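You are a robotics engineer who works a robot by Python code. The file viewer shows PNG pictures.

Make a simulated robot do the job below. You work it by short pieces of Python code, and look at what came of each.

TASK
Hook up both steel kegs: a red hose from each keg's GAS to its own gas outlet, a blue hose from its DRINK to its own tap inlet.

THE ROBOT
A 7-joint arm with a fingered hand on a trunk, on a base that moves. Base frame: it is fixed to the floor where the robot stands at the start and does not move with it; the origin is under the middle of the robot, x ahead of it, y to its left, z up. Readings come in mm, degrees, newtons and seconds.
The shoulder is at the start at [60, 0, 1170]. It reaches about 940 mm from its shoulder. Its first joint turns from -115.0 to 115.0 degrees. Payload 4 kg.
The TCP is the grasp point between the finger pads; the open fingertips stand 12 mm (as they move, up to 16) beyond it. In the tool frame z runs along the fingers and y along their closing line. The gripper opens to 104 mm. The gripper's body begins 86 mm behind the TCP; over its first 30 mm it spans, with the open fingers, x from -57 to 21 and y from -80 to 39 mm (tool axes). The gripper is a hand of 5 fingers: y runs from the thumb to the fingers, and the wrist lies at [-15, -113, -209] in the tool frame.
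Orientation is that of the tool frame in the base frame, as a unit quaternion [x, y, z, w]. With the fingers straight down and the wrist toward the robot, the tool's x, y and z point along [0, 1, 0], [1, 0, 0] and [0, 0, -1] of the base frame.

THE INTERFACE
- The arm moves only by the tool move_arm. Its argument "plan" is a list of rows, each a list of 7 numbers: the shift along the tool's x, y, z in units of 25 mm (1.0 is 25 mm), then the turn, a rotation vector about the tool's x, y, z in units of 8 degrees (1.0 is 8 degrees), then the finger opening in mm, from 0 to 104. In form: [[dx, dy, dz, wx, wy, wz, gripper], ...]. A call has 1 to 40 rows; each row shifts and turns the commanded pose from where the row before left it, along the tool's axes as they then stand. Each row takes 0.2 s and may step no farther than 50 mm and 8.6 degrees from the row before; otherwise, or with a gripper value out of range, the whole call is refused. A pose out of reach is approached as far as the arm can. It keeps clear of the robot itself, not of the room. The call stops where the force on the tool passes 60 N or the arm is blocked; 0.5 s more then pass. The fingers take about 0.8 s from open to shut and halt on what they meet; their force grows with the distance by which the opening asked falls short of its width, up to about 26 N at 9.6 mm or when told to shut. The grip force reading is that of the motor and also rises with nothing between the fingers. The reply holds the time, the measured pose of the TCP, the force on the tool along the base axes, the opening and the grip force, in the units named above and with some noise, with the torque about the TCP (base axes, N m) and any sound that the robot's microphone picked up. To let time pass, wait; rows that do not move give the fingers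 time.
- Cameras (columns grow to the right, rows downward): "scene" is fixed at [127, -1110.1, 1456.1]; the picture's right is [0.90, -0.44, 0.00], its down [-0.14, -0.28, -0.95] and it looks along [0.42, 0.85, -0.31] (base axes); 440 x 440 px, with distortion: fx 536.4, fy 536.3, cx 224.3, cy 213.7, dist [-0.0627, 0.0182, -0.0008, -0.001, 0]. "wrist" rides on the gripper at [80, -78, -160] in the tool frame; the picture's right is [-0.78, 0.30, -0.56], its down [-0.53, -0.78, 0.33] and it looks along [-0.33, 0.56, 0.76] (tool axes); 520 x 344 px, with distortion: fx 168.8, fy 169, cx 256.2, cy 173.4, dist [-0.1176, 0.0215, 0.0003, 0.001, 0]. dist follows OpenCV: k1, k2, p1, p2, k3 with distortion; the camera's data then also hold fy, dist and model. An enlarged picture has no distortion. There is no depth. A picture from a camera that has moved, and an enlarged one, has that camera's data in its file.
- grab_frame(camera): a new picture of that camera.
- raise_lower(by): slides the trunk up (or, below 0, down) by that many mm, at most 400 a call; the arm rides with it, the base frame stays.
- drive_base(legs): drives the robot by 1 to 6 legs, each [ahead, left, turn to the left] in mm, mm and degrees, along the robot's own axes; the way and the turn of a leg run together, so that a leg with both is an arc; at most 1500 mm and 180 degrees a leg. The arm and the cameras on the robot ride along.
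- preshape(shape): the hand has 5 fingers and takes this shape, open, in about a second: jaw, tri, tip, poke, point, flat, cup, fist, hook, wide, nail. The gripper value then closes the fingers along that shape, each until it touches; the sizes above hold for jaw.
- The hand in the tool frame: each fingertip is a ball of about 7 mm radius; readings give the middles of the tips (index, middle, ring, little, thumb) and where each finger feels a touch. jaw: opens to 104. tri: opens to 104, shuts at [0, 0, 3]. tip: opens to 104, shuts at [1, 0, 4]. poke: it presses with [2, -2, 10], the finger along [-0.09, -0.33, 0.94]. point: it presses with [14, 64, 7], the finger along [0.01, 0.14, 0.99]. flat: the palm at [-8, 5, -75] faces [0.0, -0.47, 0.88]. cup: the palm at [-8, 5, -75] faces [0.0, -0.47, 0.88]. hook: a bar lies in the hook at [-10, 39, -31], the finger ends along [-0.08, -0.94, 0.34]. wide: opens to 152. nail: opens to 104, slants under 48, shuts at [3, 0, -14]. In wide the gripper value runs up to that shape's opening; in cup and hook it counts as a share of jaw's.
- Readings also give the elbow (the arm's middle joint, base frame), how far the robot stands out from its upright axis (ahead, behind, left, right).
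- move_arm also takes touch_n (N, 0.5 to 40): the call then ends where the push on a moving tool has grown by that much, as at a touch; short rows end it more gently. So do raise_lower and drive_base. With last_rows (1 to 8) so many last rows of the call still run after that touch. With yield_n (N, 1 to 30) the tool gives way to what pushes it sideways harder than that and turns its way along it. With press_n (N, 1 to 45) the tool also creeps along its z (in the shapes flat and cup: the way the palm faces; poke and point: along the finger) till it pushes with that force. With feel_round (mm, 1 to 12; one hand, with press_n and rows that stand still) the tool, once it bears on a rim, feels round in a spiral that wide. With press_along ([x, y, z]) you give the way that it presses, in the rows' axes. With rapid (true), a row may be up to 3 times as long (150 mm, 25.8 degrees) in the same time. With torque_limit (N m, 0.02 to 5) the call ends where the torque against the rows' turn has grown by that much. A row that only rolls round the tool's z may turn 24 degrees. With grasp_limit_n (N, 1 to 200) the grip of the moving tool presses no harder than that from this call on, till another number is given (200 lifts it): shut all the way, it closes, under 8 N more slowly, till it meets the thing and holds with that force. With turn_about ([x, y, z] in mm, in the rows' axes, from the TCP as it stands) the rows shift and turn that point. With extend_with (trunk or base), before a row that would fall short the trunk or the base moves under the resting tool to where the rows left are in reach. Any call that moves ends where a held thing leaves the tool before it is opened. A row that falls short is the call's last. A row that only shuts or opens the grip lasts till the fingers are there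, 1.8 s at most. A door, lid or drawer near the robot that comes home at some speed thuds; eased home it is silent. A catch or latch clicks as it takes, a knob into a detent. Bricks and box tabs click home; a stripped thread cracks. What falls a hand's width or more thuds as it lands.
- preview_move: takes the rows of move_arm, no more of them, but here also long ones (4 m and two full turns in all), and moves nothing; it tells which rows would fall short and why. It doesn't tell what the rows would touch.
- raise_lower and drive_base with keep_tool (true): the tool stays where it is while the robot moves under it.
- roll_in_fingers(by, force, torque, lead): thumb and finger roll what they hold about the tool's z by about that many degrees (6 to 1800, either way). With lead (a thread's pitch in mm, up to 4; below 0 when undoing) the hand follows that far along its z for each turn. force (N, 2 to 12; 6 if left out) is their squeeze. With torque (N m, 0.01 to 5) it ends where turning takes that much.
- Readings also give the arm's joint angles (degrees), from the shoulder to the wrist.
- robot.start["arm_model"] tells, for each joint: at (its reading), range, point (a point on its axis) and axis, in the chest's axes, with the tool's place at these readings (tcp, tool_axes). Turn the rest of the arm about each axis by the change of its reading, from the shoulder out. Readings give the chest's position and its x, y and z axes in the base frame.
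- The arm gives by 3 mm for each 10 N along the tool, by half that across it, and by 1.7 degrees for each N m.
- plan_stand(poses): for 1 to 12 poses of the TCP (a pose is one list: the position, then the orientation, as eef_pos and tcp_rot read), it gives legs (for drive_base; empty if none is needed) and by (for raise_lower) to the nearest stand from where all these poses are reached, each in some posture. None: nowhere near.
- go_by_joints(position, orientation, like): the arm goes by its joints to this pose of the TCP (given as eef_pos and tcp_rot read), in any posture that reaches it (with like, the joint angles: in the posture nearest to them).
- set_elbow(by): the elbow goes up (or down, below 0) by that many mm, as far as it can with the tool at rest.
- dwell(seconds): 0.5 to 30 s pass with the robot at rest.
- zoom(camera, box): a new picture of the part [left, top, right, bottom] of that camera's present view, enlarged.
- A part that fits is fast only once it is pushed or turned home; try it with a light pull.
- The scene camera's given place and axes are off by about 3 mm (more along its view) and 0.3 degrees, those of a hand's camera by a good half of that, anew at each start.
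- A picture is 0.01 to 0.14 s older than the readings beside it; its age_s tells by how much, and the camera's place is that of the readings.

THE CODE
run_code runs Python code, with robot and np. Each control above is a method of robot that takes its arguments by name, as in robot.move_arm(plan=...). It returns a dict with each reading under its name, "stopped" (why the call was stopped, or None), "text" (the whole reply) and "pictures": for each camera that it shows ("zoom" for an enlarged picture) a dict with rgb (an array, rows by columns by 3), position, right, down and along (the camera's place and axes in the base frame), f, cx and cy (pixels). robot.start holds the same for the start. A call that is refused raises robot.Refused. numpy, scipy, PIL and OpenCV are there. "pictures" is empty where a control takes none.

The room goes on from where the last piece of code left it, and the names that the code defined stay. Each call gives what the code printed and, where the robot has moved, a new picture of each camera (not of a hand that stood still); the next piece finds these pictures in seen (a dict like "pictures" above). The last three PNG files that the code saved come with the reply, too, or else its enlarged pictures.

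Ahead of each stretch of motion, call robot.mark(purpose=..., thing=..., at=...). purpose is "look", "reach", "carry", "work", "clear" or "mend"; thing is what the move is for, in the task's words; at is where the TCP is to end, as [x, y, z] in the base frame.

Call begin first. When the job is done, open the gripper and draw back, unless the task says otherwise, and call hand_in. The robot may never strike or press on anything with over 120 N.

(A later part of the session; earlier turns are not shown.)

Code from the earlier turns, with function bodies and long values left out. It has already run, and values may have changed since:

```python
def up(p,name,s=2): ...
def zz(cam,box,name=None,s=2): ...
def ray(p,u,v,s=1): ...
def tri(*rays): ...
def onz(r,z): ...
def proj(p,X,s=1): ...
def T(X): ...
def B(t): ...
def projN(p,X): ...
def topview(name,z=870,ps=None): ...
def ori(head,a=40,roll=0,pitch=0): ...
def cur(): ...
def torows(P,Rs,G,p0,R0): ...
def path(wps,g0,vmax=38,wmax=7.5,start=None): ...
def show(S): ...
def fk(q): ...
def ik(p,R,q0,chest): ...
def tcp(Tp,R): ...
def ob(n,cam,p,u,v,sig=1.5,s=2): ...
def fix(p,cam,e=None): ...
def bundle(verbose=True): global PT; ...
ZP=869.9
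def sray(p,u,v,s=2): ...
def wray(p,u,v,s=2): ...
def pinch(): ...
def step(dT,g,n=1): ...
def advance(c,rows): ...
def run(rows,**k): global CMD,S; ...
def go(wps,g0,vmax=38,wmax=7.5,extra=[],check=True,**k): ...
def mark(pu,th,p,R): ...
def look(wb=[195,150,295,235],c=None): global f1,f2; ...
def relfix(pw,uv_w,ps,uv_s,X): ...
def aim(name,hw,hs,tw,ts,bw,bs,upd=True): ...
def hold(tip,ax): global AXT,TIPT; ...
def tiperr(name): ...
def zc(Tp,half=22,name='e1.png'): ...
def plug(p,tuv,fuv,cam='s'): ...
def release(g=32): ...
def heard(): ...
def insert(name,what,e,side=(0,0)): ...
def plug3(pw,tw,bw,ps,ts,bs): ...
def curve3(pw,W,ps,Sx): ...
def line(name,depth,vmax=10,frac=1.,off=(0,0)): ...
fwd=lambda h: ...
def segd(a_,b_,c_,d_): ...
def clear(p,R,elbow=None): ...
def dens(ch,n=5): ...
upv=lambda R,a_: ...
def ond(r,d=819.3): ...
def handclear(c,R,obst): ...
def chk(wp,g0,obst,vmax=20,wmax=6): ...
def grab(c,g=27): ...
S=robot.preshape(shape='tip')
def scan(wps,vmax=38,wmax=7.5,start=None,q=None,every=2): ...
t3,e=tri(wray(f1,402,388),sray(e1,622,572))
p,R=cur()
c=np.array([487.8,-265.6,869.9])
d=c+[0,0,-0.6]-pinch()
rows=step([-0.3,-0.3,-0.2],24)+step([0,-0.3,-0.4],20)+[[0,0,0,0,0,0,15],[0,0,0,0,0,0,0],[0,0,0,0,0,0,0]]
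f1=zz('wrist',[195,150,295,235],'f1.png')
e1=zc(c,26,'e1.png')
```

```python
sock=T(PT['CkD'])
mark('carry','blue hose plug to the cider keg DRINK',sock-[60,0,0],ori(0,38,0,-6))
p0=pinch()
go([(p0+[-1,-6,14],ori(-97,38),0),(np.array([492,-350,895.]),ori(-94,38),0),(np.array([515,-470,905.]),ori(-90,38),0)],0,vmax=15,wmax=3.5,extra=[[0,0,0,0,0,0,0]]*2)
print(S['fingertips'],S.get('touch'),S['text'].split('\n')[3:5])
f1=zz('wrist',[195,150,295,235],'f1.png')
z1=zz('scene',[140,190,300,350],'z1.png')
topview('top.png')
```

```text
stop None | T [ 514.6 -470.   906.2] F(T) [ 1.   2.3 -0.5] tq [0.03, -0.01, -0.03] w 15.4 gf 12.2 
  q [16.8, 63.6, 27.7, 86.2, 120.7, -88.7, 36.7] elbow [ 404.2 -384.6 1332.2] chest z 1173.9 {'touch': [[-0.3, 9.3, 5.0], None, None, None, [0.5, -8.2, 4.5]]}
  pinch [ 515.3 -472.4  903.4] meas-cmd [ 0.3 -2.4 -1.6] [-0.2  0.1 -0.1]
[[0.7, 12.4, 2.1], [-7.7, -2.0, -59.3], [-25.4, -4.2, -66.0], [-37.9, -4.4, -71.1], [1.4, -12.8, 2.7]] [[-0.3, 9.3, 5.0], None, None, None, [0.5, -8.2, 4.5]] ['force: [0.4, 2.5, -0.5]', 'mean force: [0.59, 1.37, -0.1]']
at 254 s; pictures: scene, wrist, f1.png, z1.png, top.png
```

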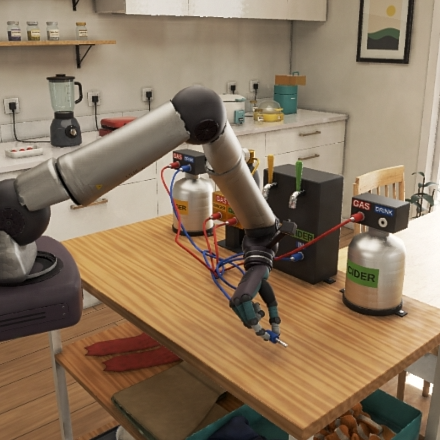

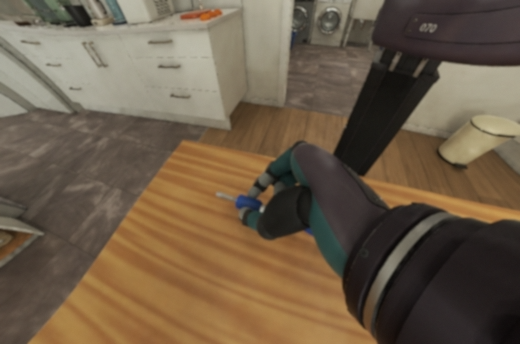

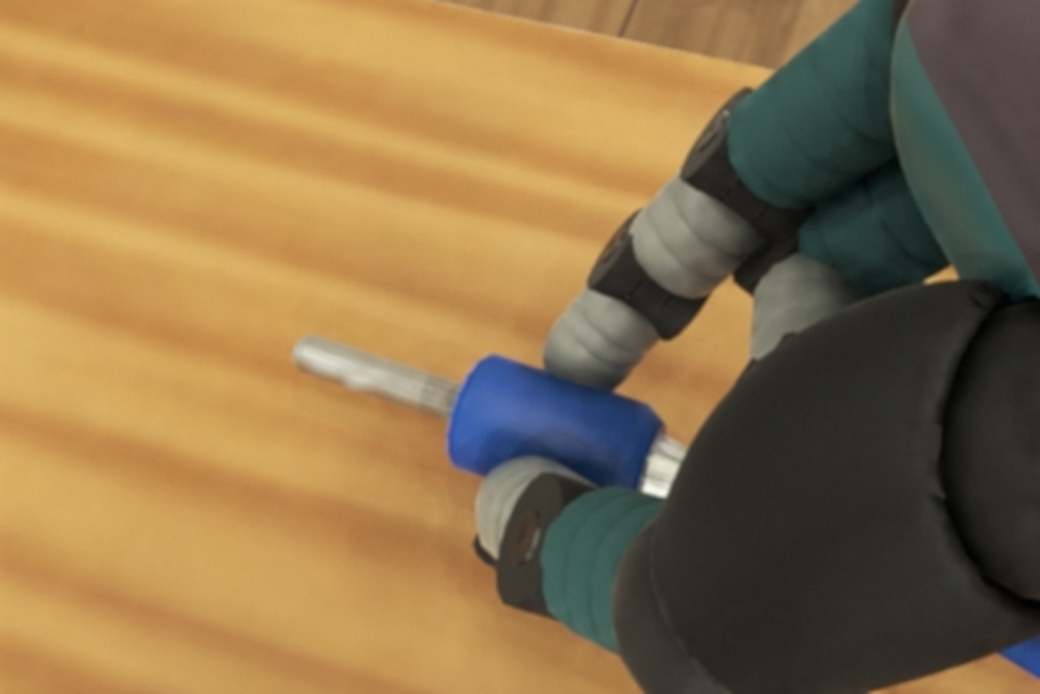

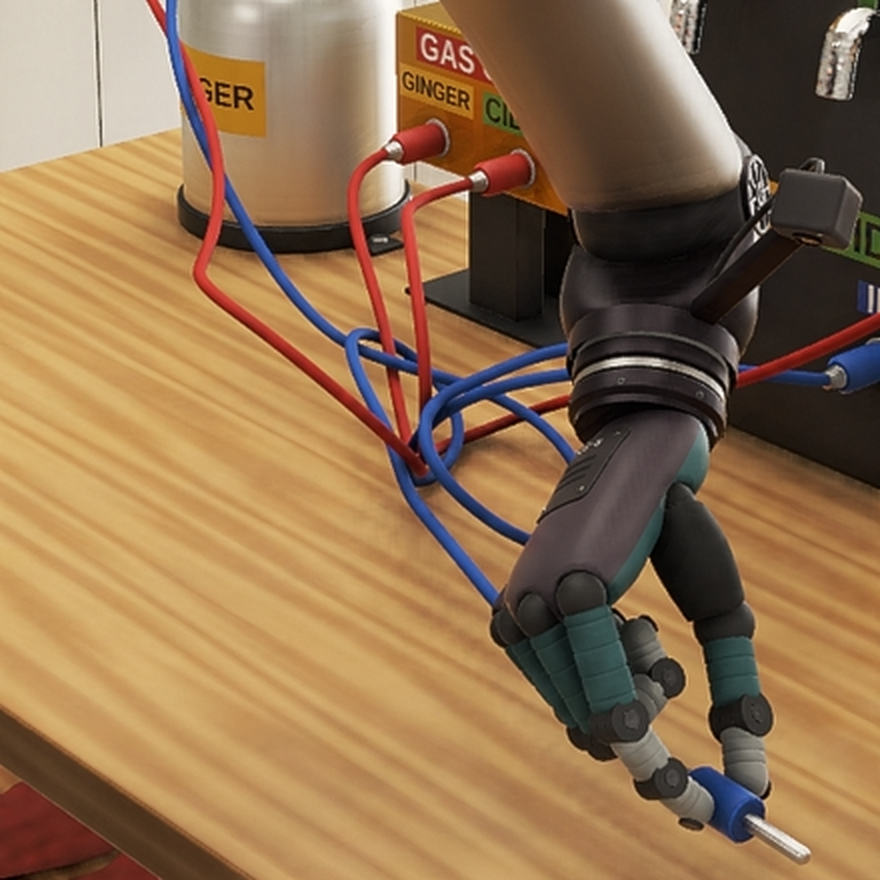

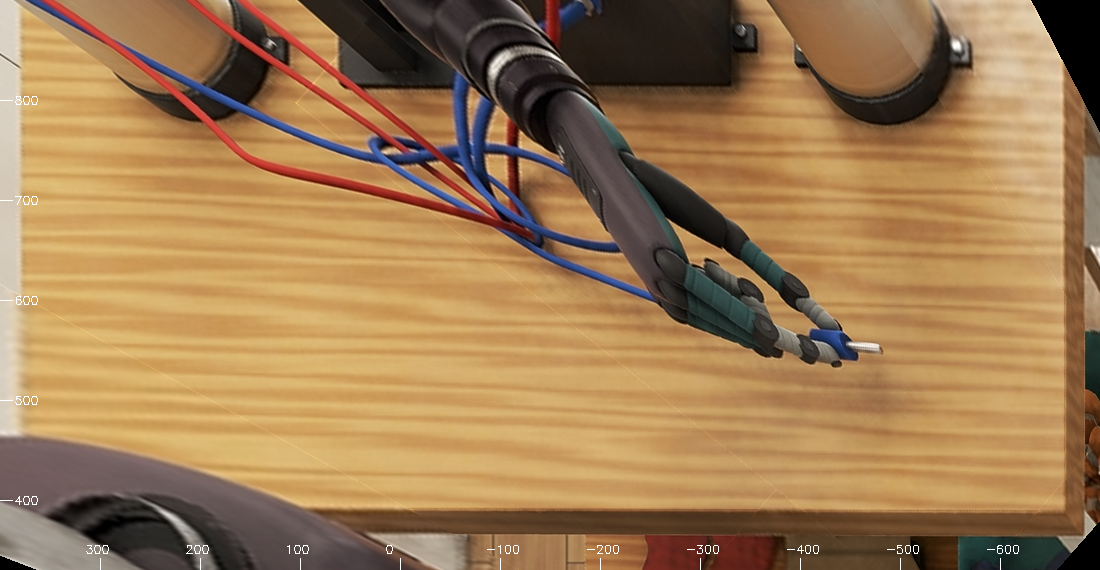

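```python
z2=zz('scene',[185,235,255,305],'z2.png')
z3=zz('scene',[150,140,260,250],'z3.png')
e1=zc(pinch(),24,'e1.png')
```

```text
at 254 s; pictures: z2.png, z3.png, e1.png
```

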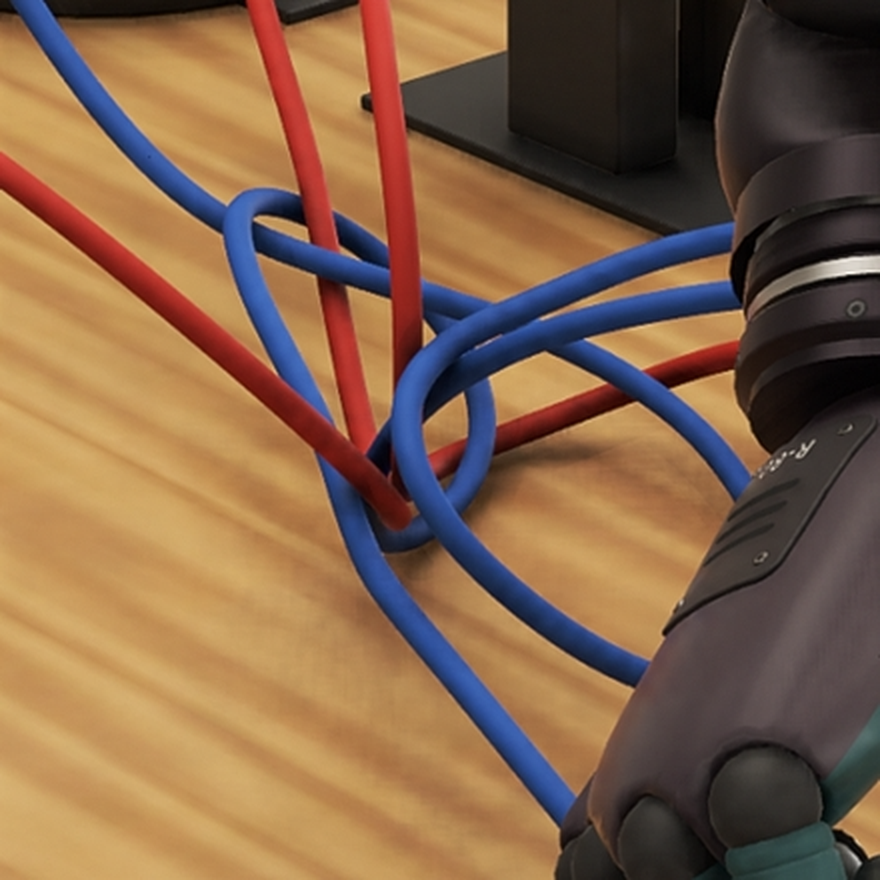

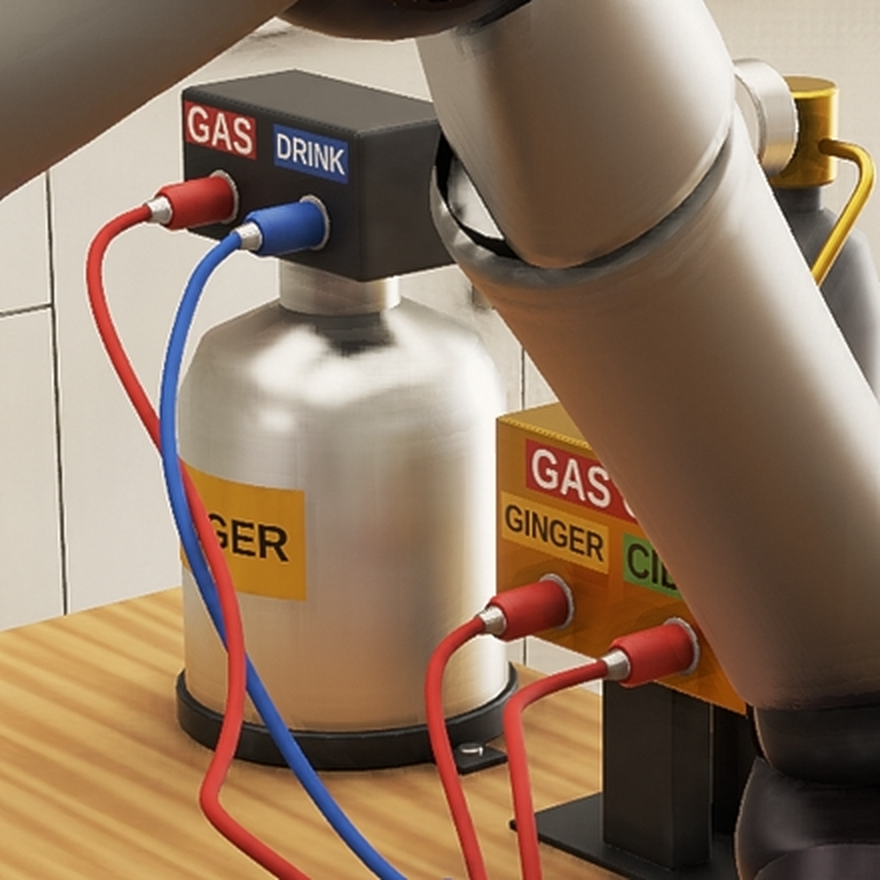

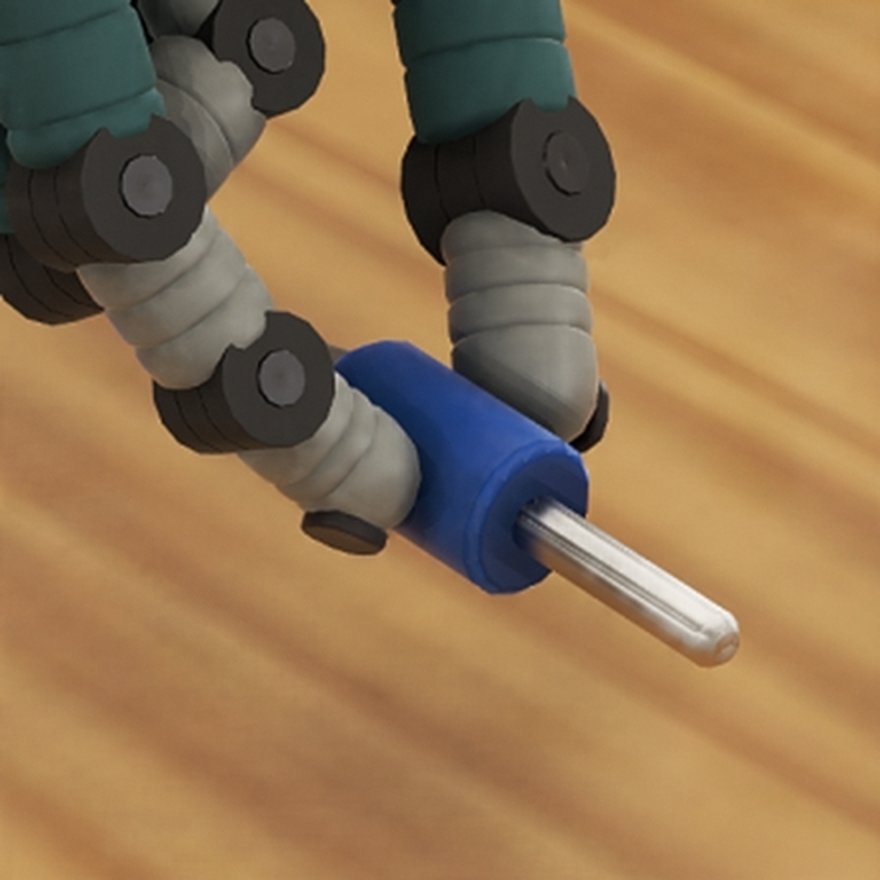

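```python
mark('mend','blue hose plug for the cider keg DRINK',np.array([500,-620,870.]),ori(-104,38))
go([(np.array([513,-492,884.]),ori(-98,38),0),(np.array([510,-525,872.3]),ori(-103,38),0)],0,vmax=9,wmax=3.5,extra=[[0,0,0,0,0,0,0]]*2)
print(S['fingertips'],S.get('touch'),S['text'].split('\n')[3:5])
f1=zz('wrist',[195,150,295,235],'f1.png')
z1=zz('scene',[170,220,290,340],'z1.png')
e1=zc(pinch(),24,'e1.png')
```

```text
stop None | T [ 510.4 -524.   875.4] F(T) [0.4 1.4 3.1] tq [-0.03, 0.01, -0.03] w 12.5 gf 26.1 
  q [20.6, 71.4, 25.0, 72.5, 124.7, -91.5, 35.2] elbow [ 407.7 -414.2 1284.6] chest z 1173.9 {'touch': [[0.4, 8.5, 4.1], None, None, None, [-2.9, -7.7, 4.3]]}
  pinch [ 510.5 -526.6  872.6] meas-cmd [ 0.5 -1.6  0.3] [-0.2 -0.2 -0.3]
[[2.3, 10.6, 2.5], [-7.7, -2.0, -59.3], [-25.4, -4.2, -66.0], [-37.9, -4.4, -71.1], [-2.7, -12.0, 2.2]] [[0.4, 8.5, 4.1], None, None, None, [-2.9, -7.7, 4.3]] ['force: [0.0, 1.4, 3.1]', 'mean force: [0.15, 1.6, 1.97]']
at 257 s; pictures: scene, wrist, f1.png, z1.png, e1.png
```

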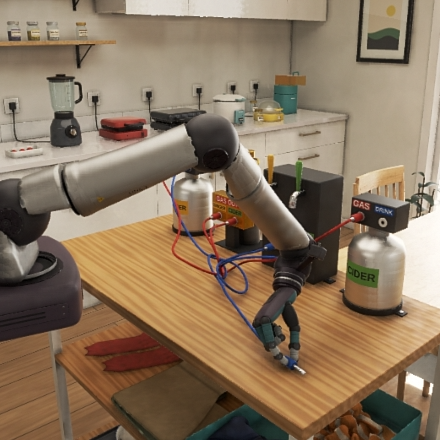

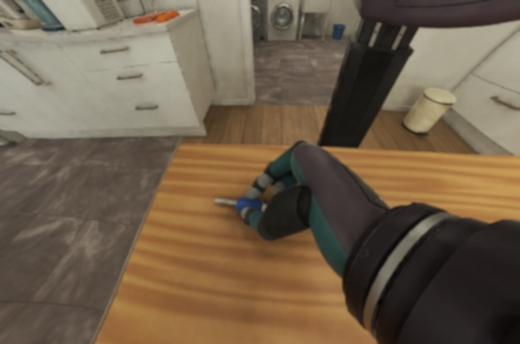

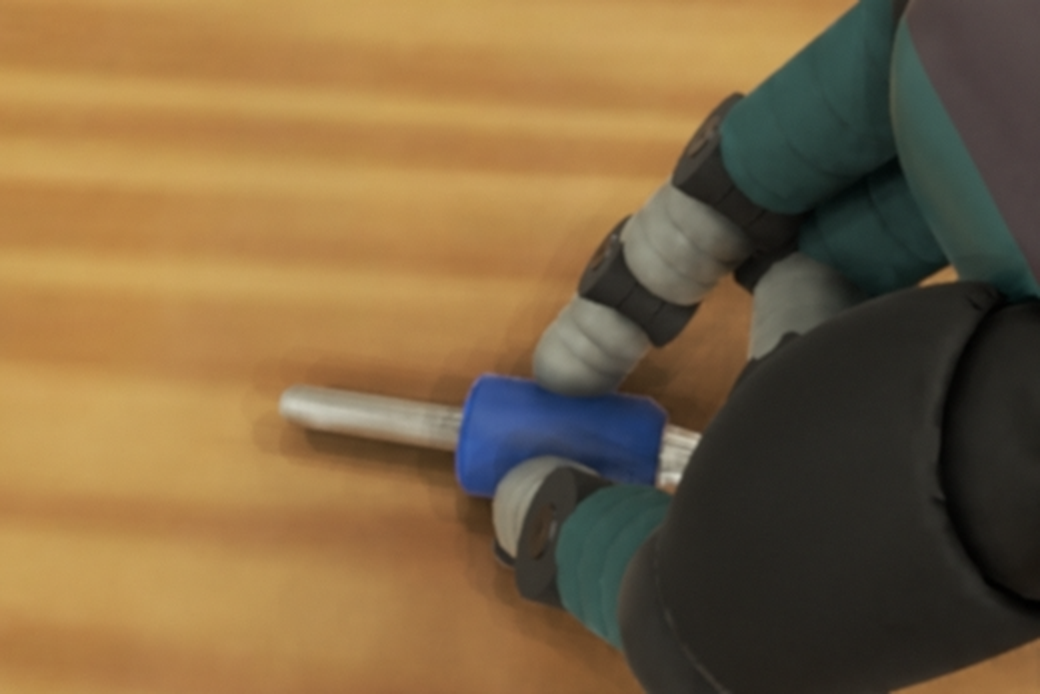

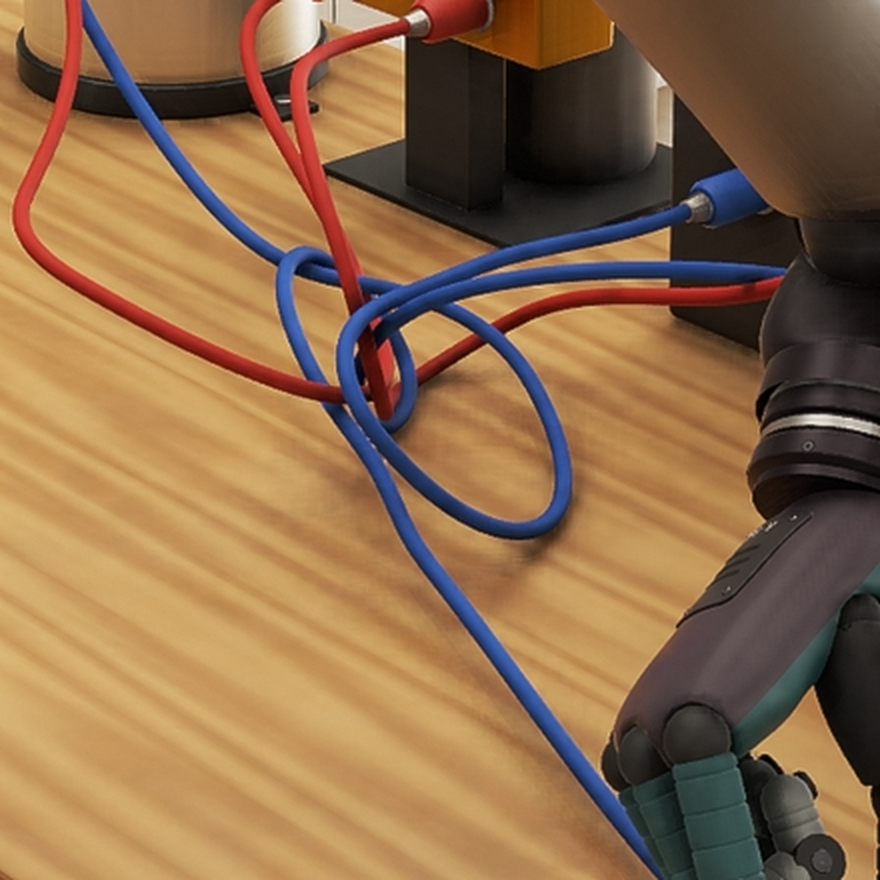

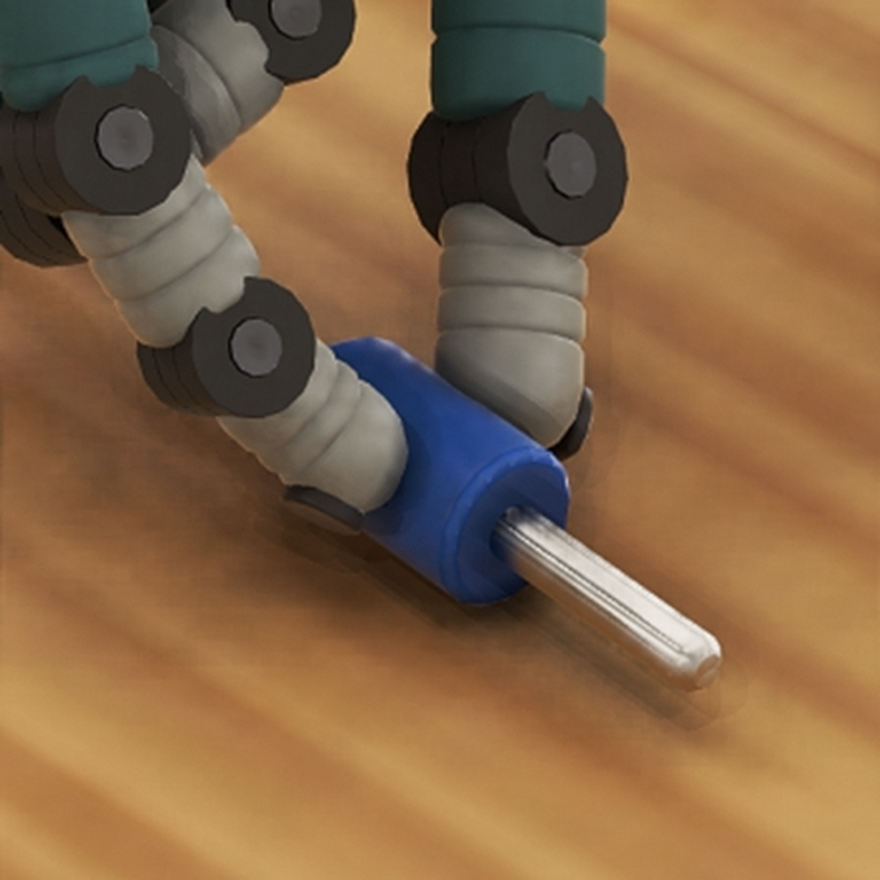

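```python
go([(np.array([507,-560,870.8]),ori(-104,38),0),(np.array([500,-618,870.8]),ori(-105,38),0)],0,vmax=12,wmax=3.5,extra=[[0,0,0,0,0,0,0]]*2,touch_n=9)
print(S['fingertips'],S.get('touch'),S['text'].split('\n')[3:5])
f1=zz('wrist',[195,150,295,235],'f1.png')
z1=zz('scene',[170,210,310,350],'z1.png')
topview('top.png')
```

```text
stop None | T [ 501.  -613.6  878. ] F(T) [0.2 6.7 7.2] tq [-0.01, 0.01, -0.02] w 11.6 gf 14.3 
  q [26.3, 74.5, 22.0, 62.5, 121.5, -91.6, 24.7] elbow [ 391.1 -443.1 1267.3] chest z 1173.9 {'touch': [[0.1, 6.6, 5.0], None, None, None, [-0.9, -6.8, 3.9]]}
  pinch [ 501.  -616.1  875.2] meas-cmd [1.  1.9 4.4] [-0.4  0.1  0.3]
[[1.8, 9.9, 3.8], [-8.7, -3.4, -55.7], [-25.3, -4.9, -63.0], [-37.5, -6.7, -68.2], [1.3, -11.9, 1.6]] [[0.1, 6.6, 5.0], None, None, None, [-0.9, -6.8, 3.9]] ['force: [-1.5, 6.5, 7.2]', 'mean force: [-0.2, 6.15, 7.45]']
at 262 s; pictures: scene, wrist, f1.png, z1.png, top.png
```

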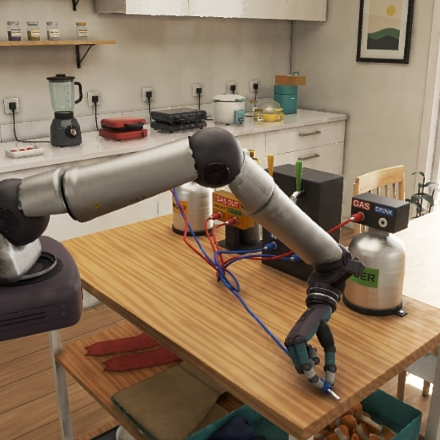

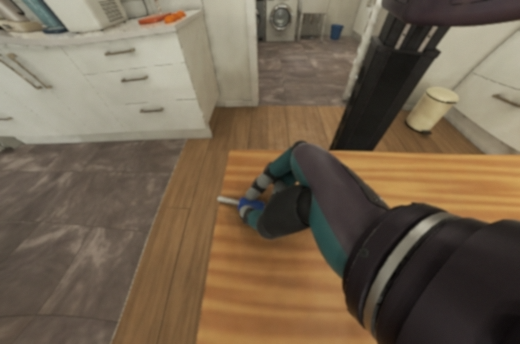

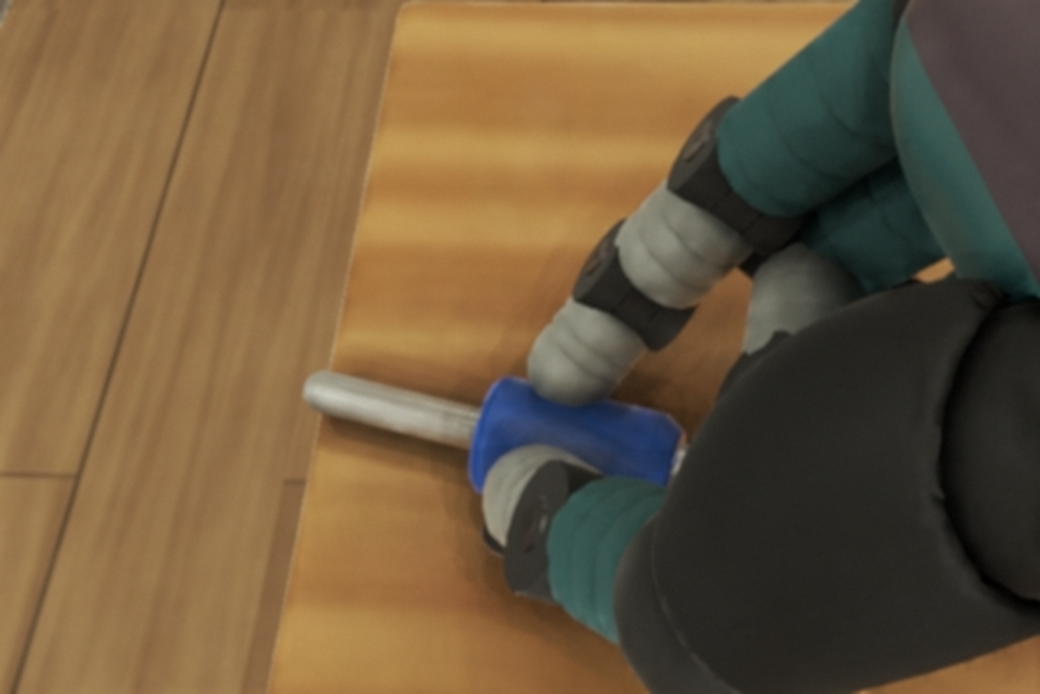

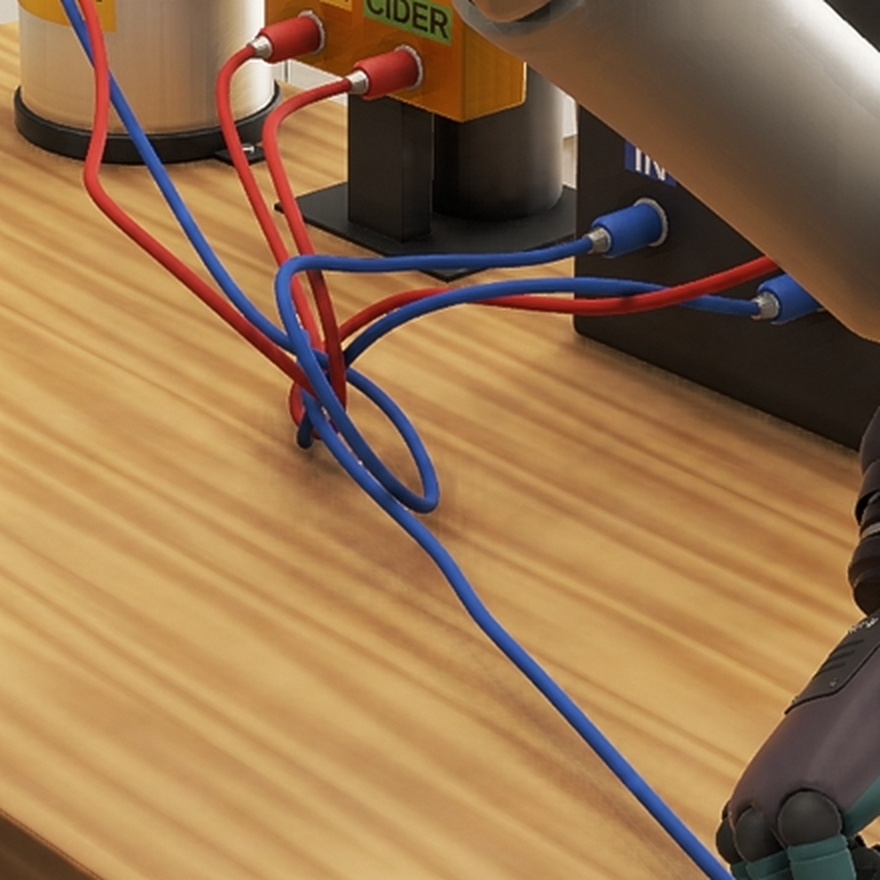

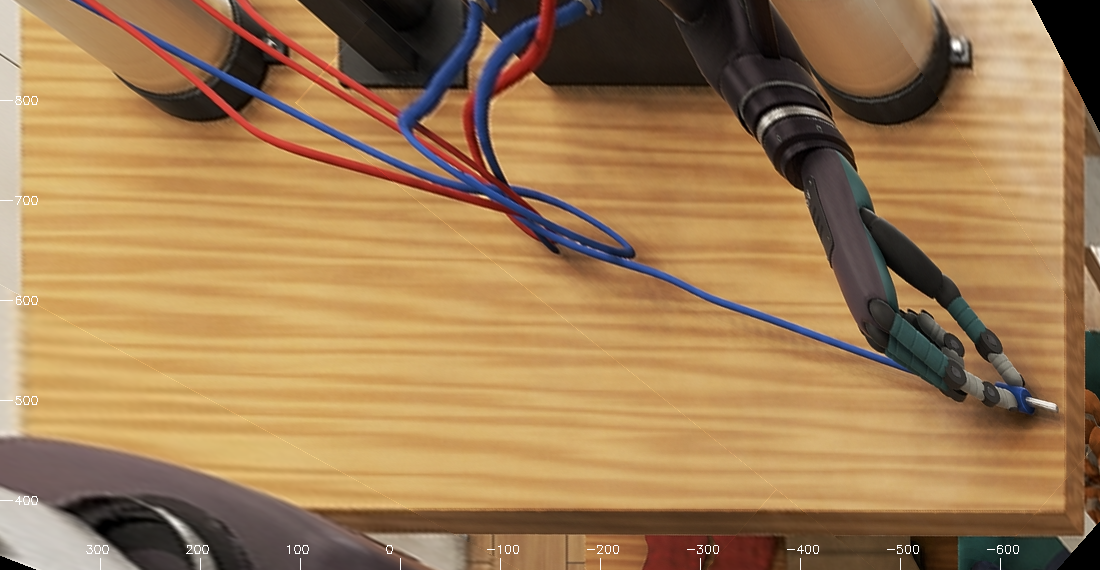

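```python
bk=-fwd(-105)
rows=step(bk*2+[0,0,0],13)+step(bk*2+[0,0,-0.5],17)+step(bk*1.5+[0,0,-0.9],19.5)+step(bk*1+[0,0,-0.9],19.5)+[[0,0,0,0,0,0,19.5]]*2
run(rows)
print(S['fingertips'],S.get('touch'),S['text'].split('\n')[3:5])
f1=zz('wrist',[195,150,295,235],'f1.png')
z1=zz('scene',[170,210,310,350],'z1.png')
e1=zc(pinch(),26,'e1.png')
```

```text
stop None | T [ 501.3 -611.2  871. ] F(T) [-0.9 -0.8  1.3] tq [0.0, -0.02, -0.01] w 21.1 gf 0.0 
  q [26.0, 75.0, 22.0, 62.7, 121.5, -91.2, 25.5] elbow [ 395.7 -440.1 1266.6] chest z 1175.9 {'touch': [None, None, None, None, [-4.0, -18.2, 11.8]]}
  pinch [ 501.4 -613.7  868.2] meas-cmd [-0.4 -2.  -0.3] [-0.3  0.   0.3]
[[1.3, 15.7, 4.0], [-8.9, -3.5, -52.0], [-25.5, -5.7, -59.4], [-36.8, -7.6, -64.4], [1.4, -16.8, 1.8]] [None, None, None, None, [-4.0, -18.2, 11.8]] ['force: [-0.7, -1.0, 1.3]', 'mean force: [-0.26, -0.32, 0.97]']
at 263 s; pictures: scene, wrist, f1.png, z1.png, e1.png
```

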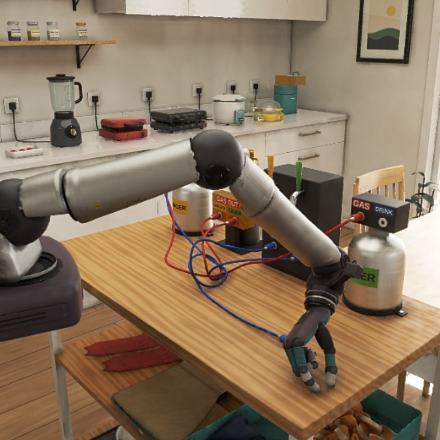

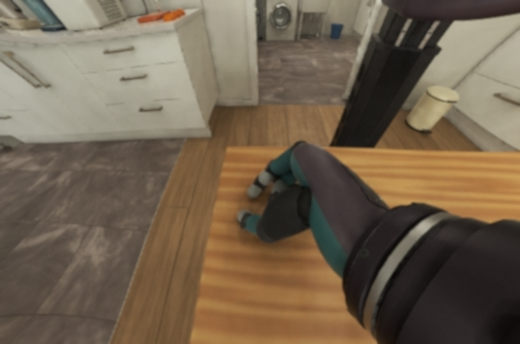

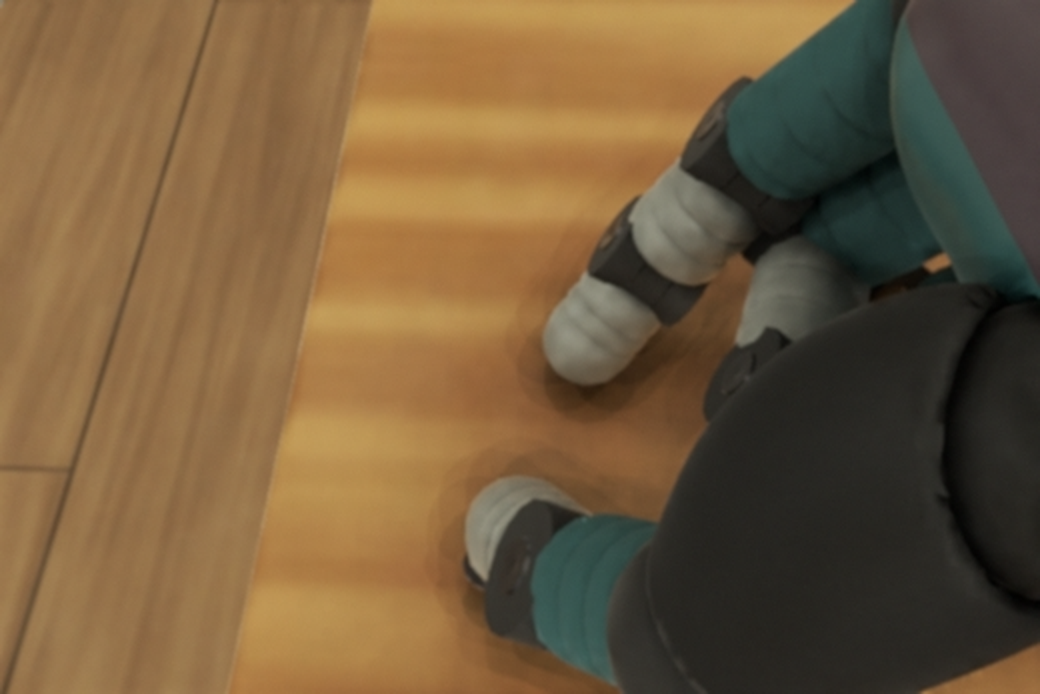

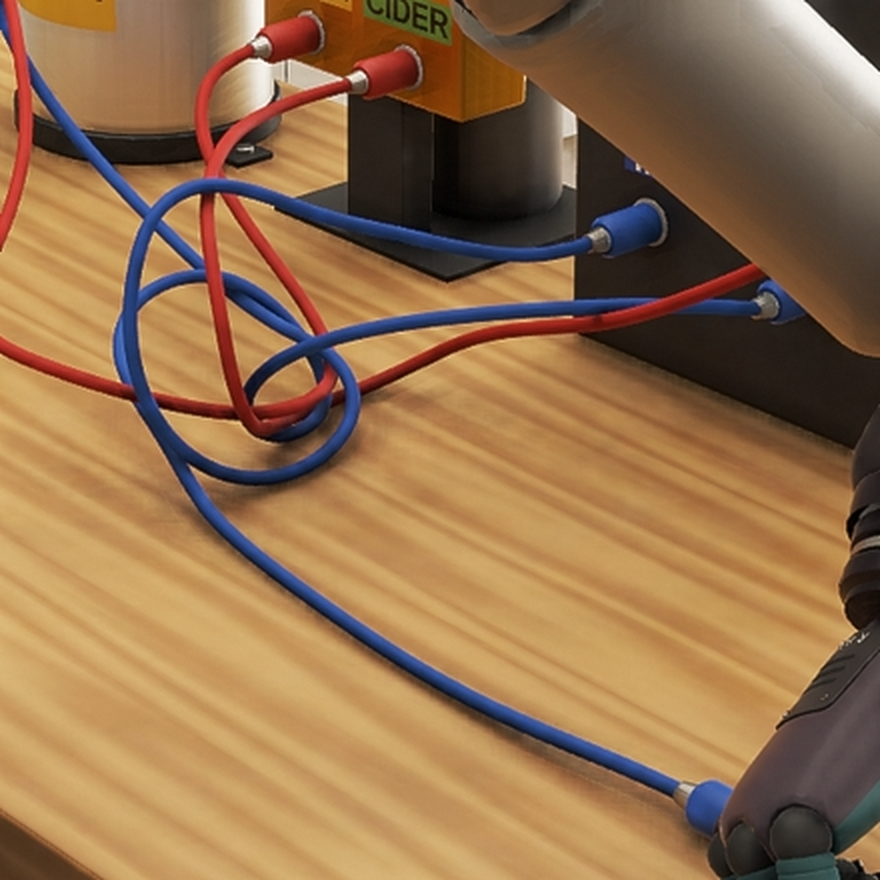

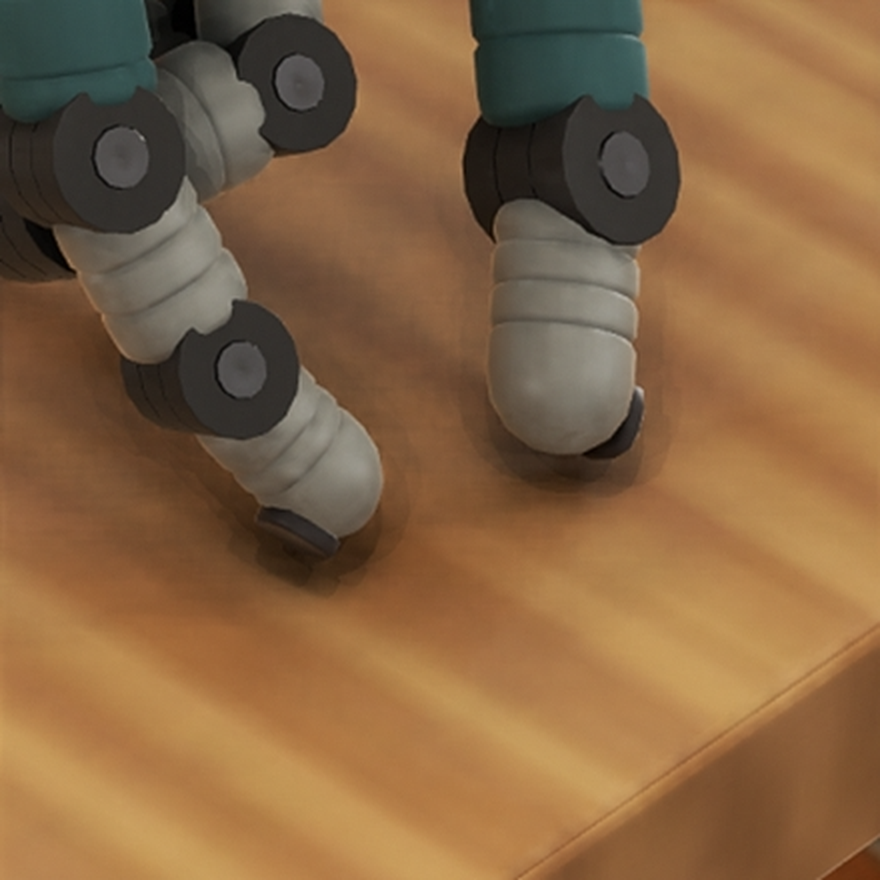

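```python
fe=T(onz(sray(z1,683,793),ZP));print(fe)
e1=zc(fe,22,'e1.png')
z2=zz('scene',[175,225,245,295],'z2.png')
topview('top.png')
```

```text
[ 564.5 -446.8  869.9]
at 263 s; pictures: e1.png, z2.png, top.png
```

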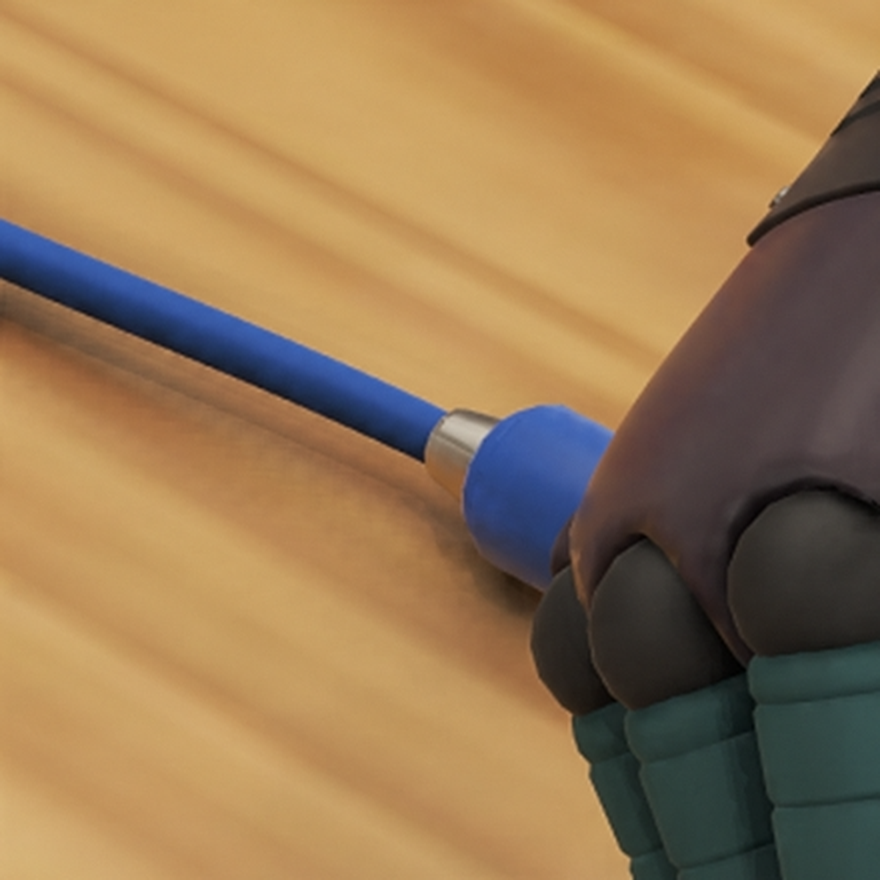

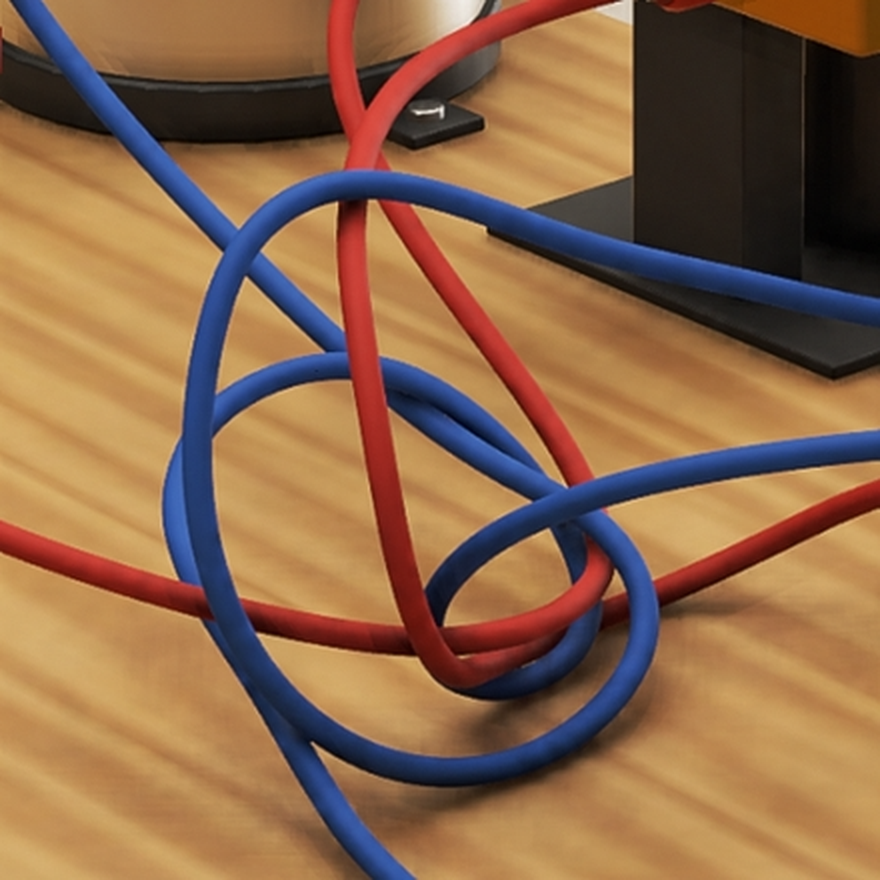

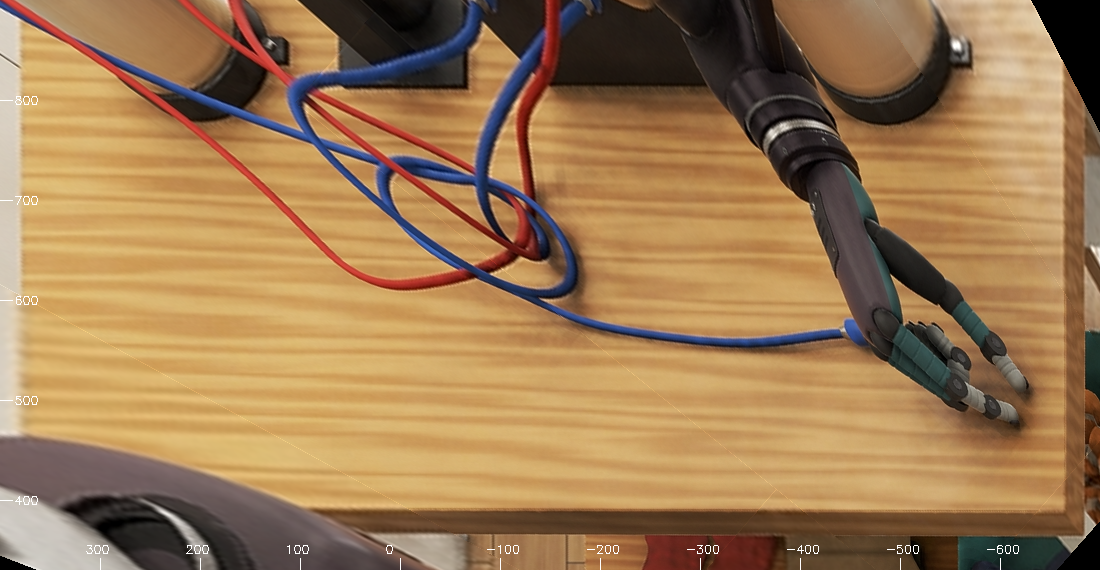

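```python
a_=T(onz(sray(e1,445,440),ZP));b_=T(onz(sray(e1,200,335),ZP-1.5));v=a_-b_;hd=np.degrees(np.arctan2(v[1],v[0]));print(a_,hd)
hd=-86.;c=a_+24*fwd(hd);Rg=ori(hd,38);print(c)
p=pinch()
mark('mend','blue hose plug for the cider keg DRINK',c,Rg)
wps=[(p+[6,14,32],ori(-103,38),26),(c+[-18,-45,44],ori(-92,38),32),(c-5*fwd(hd)+[0,0,23],Rg,32)]
st,q,_=scan(wps)
go(wps,21,vmax=30,wmax=6)
f1=zz('wrist',[185,150,295,245],'f1.png')
e1=zc(c,26,'e1.png')
```

```text
[ 564.5 -445.4  869.9] -86.37722216419068
[ 566.2 -469.3  869.9]
2 [ 509.5 -592.4  905.4] [ 15.  68.   6.  67. 136. -85.  20.] 0.0 {}
4 [ 541.8 -526.   916.3] [  5.  64.   2.  73. 139. -82.  20.] 0.0 {}
6 [ 561.7 -472.4  902.3] [ -3.  64.   1.  76. 140. -80.  22.] 0.0 {'wrist': ('spC', 64), 'fore': ('spC', 64)}
7 [ 565.  -462.   895.7] [ -5.  65.   1.  76. 140. -79.  22.] 0.0 {'wrist': ('spC', 61), 'fore': ('spC', 61)}
stop None | T [ 565.3 -464.9  896.3] F(T) [-0.4  0.6  0.1] tq [-0.02, 0.02, -0.01] w 34.6 gf 0.1 
  q [12.5, 68.4, 27.5, 76.5, 118.9, -90.9, 31.9] elbow [ 427.8 -371.2 1303.8] chest z 1174.5 {}
  pinch [ 566.2 -467.2  893.5] meas-cmd [ 0.4 -2.9  0.6] [-0.1  0.  -0.2]
at 266 s; pictures: scene, wrist, f1.png, e1.png
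```

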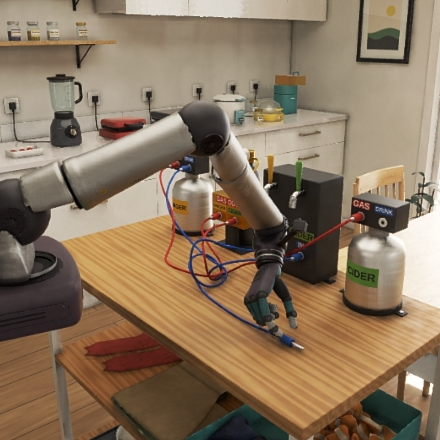

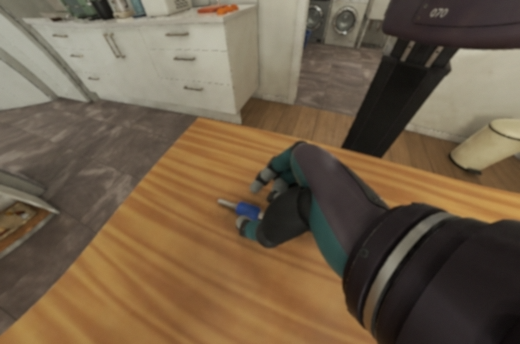

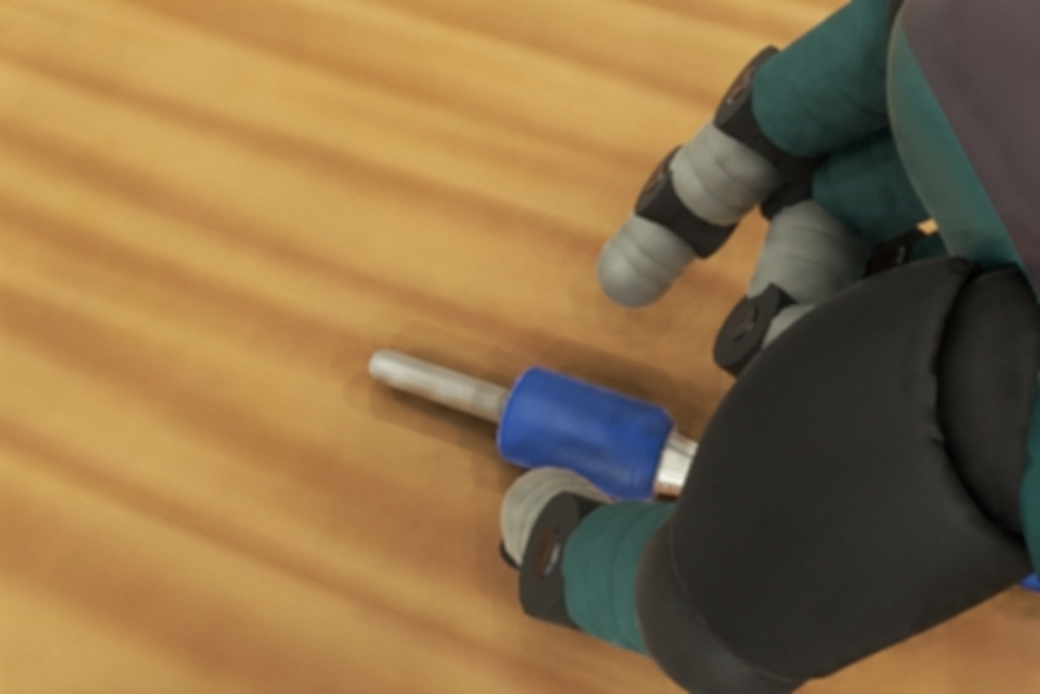

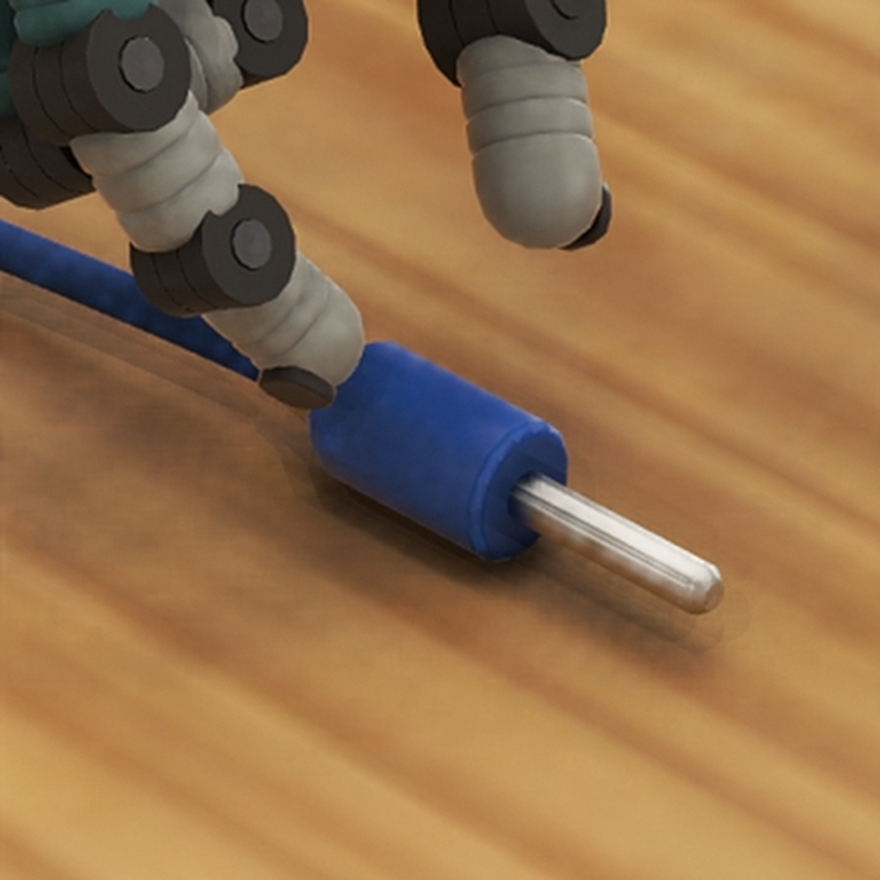

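```python
t3,e=tri(wray(f1,385,365),sray(e1,698,587));print(T(t3),e)
b3,e=tri(wray(f1,505,406),sray(e1,527,497));print(T(b3),e)
for uv in [(385,365),(505,406),(590,434),(695,472)]: print(T(onz(wray(f1,*uv),ZP)))
v=T(t3)-a_;print(np.degrees(np.arctan2(v[1],v[0])),np.linalg.norm(v))
```

```text
[ 564.8 -510.9  870.2] [0.4, 0.4]
[ 564.3 -485.3  870.6] [1.1, 1.1]
[ 564.9 -511.4  869.9]
[ 564.7 -486.4  869.9]
[ 564.4 -469.5  869.9]
[ 564.7 -449.3  869.9]
-89.77381960338349 65.53497573778374
at 266 s; pictures: none, as the robot has not moved
```

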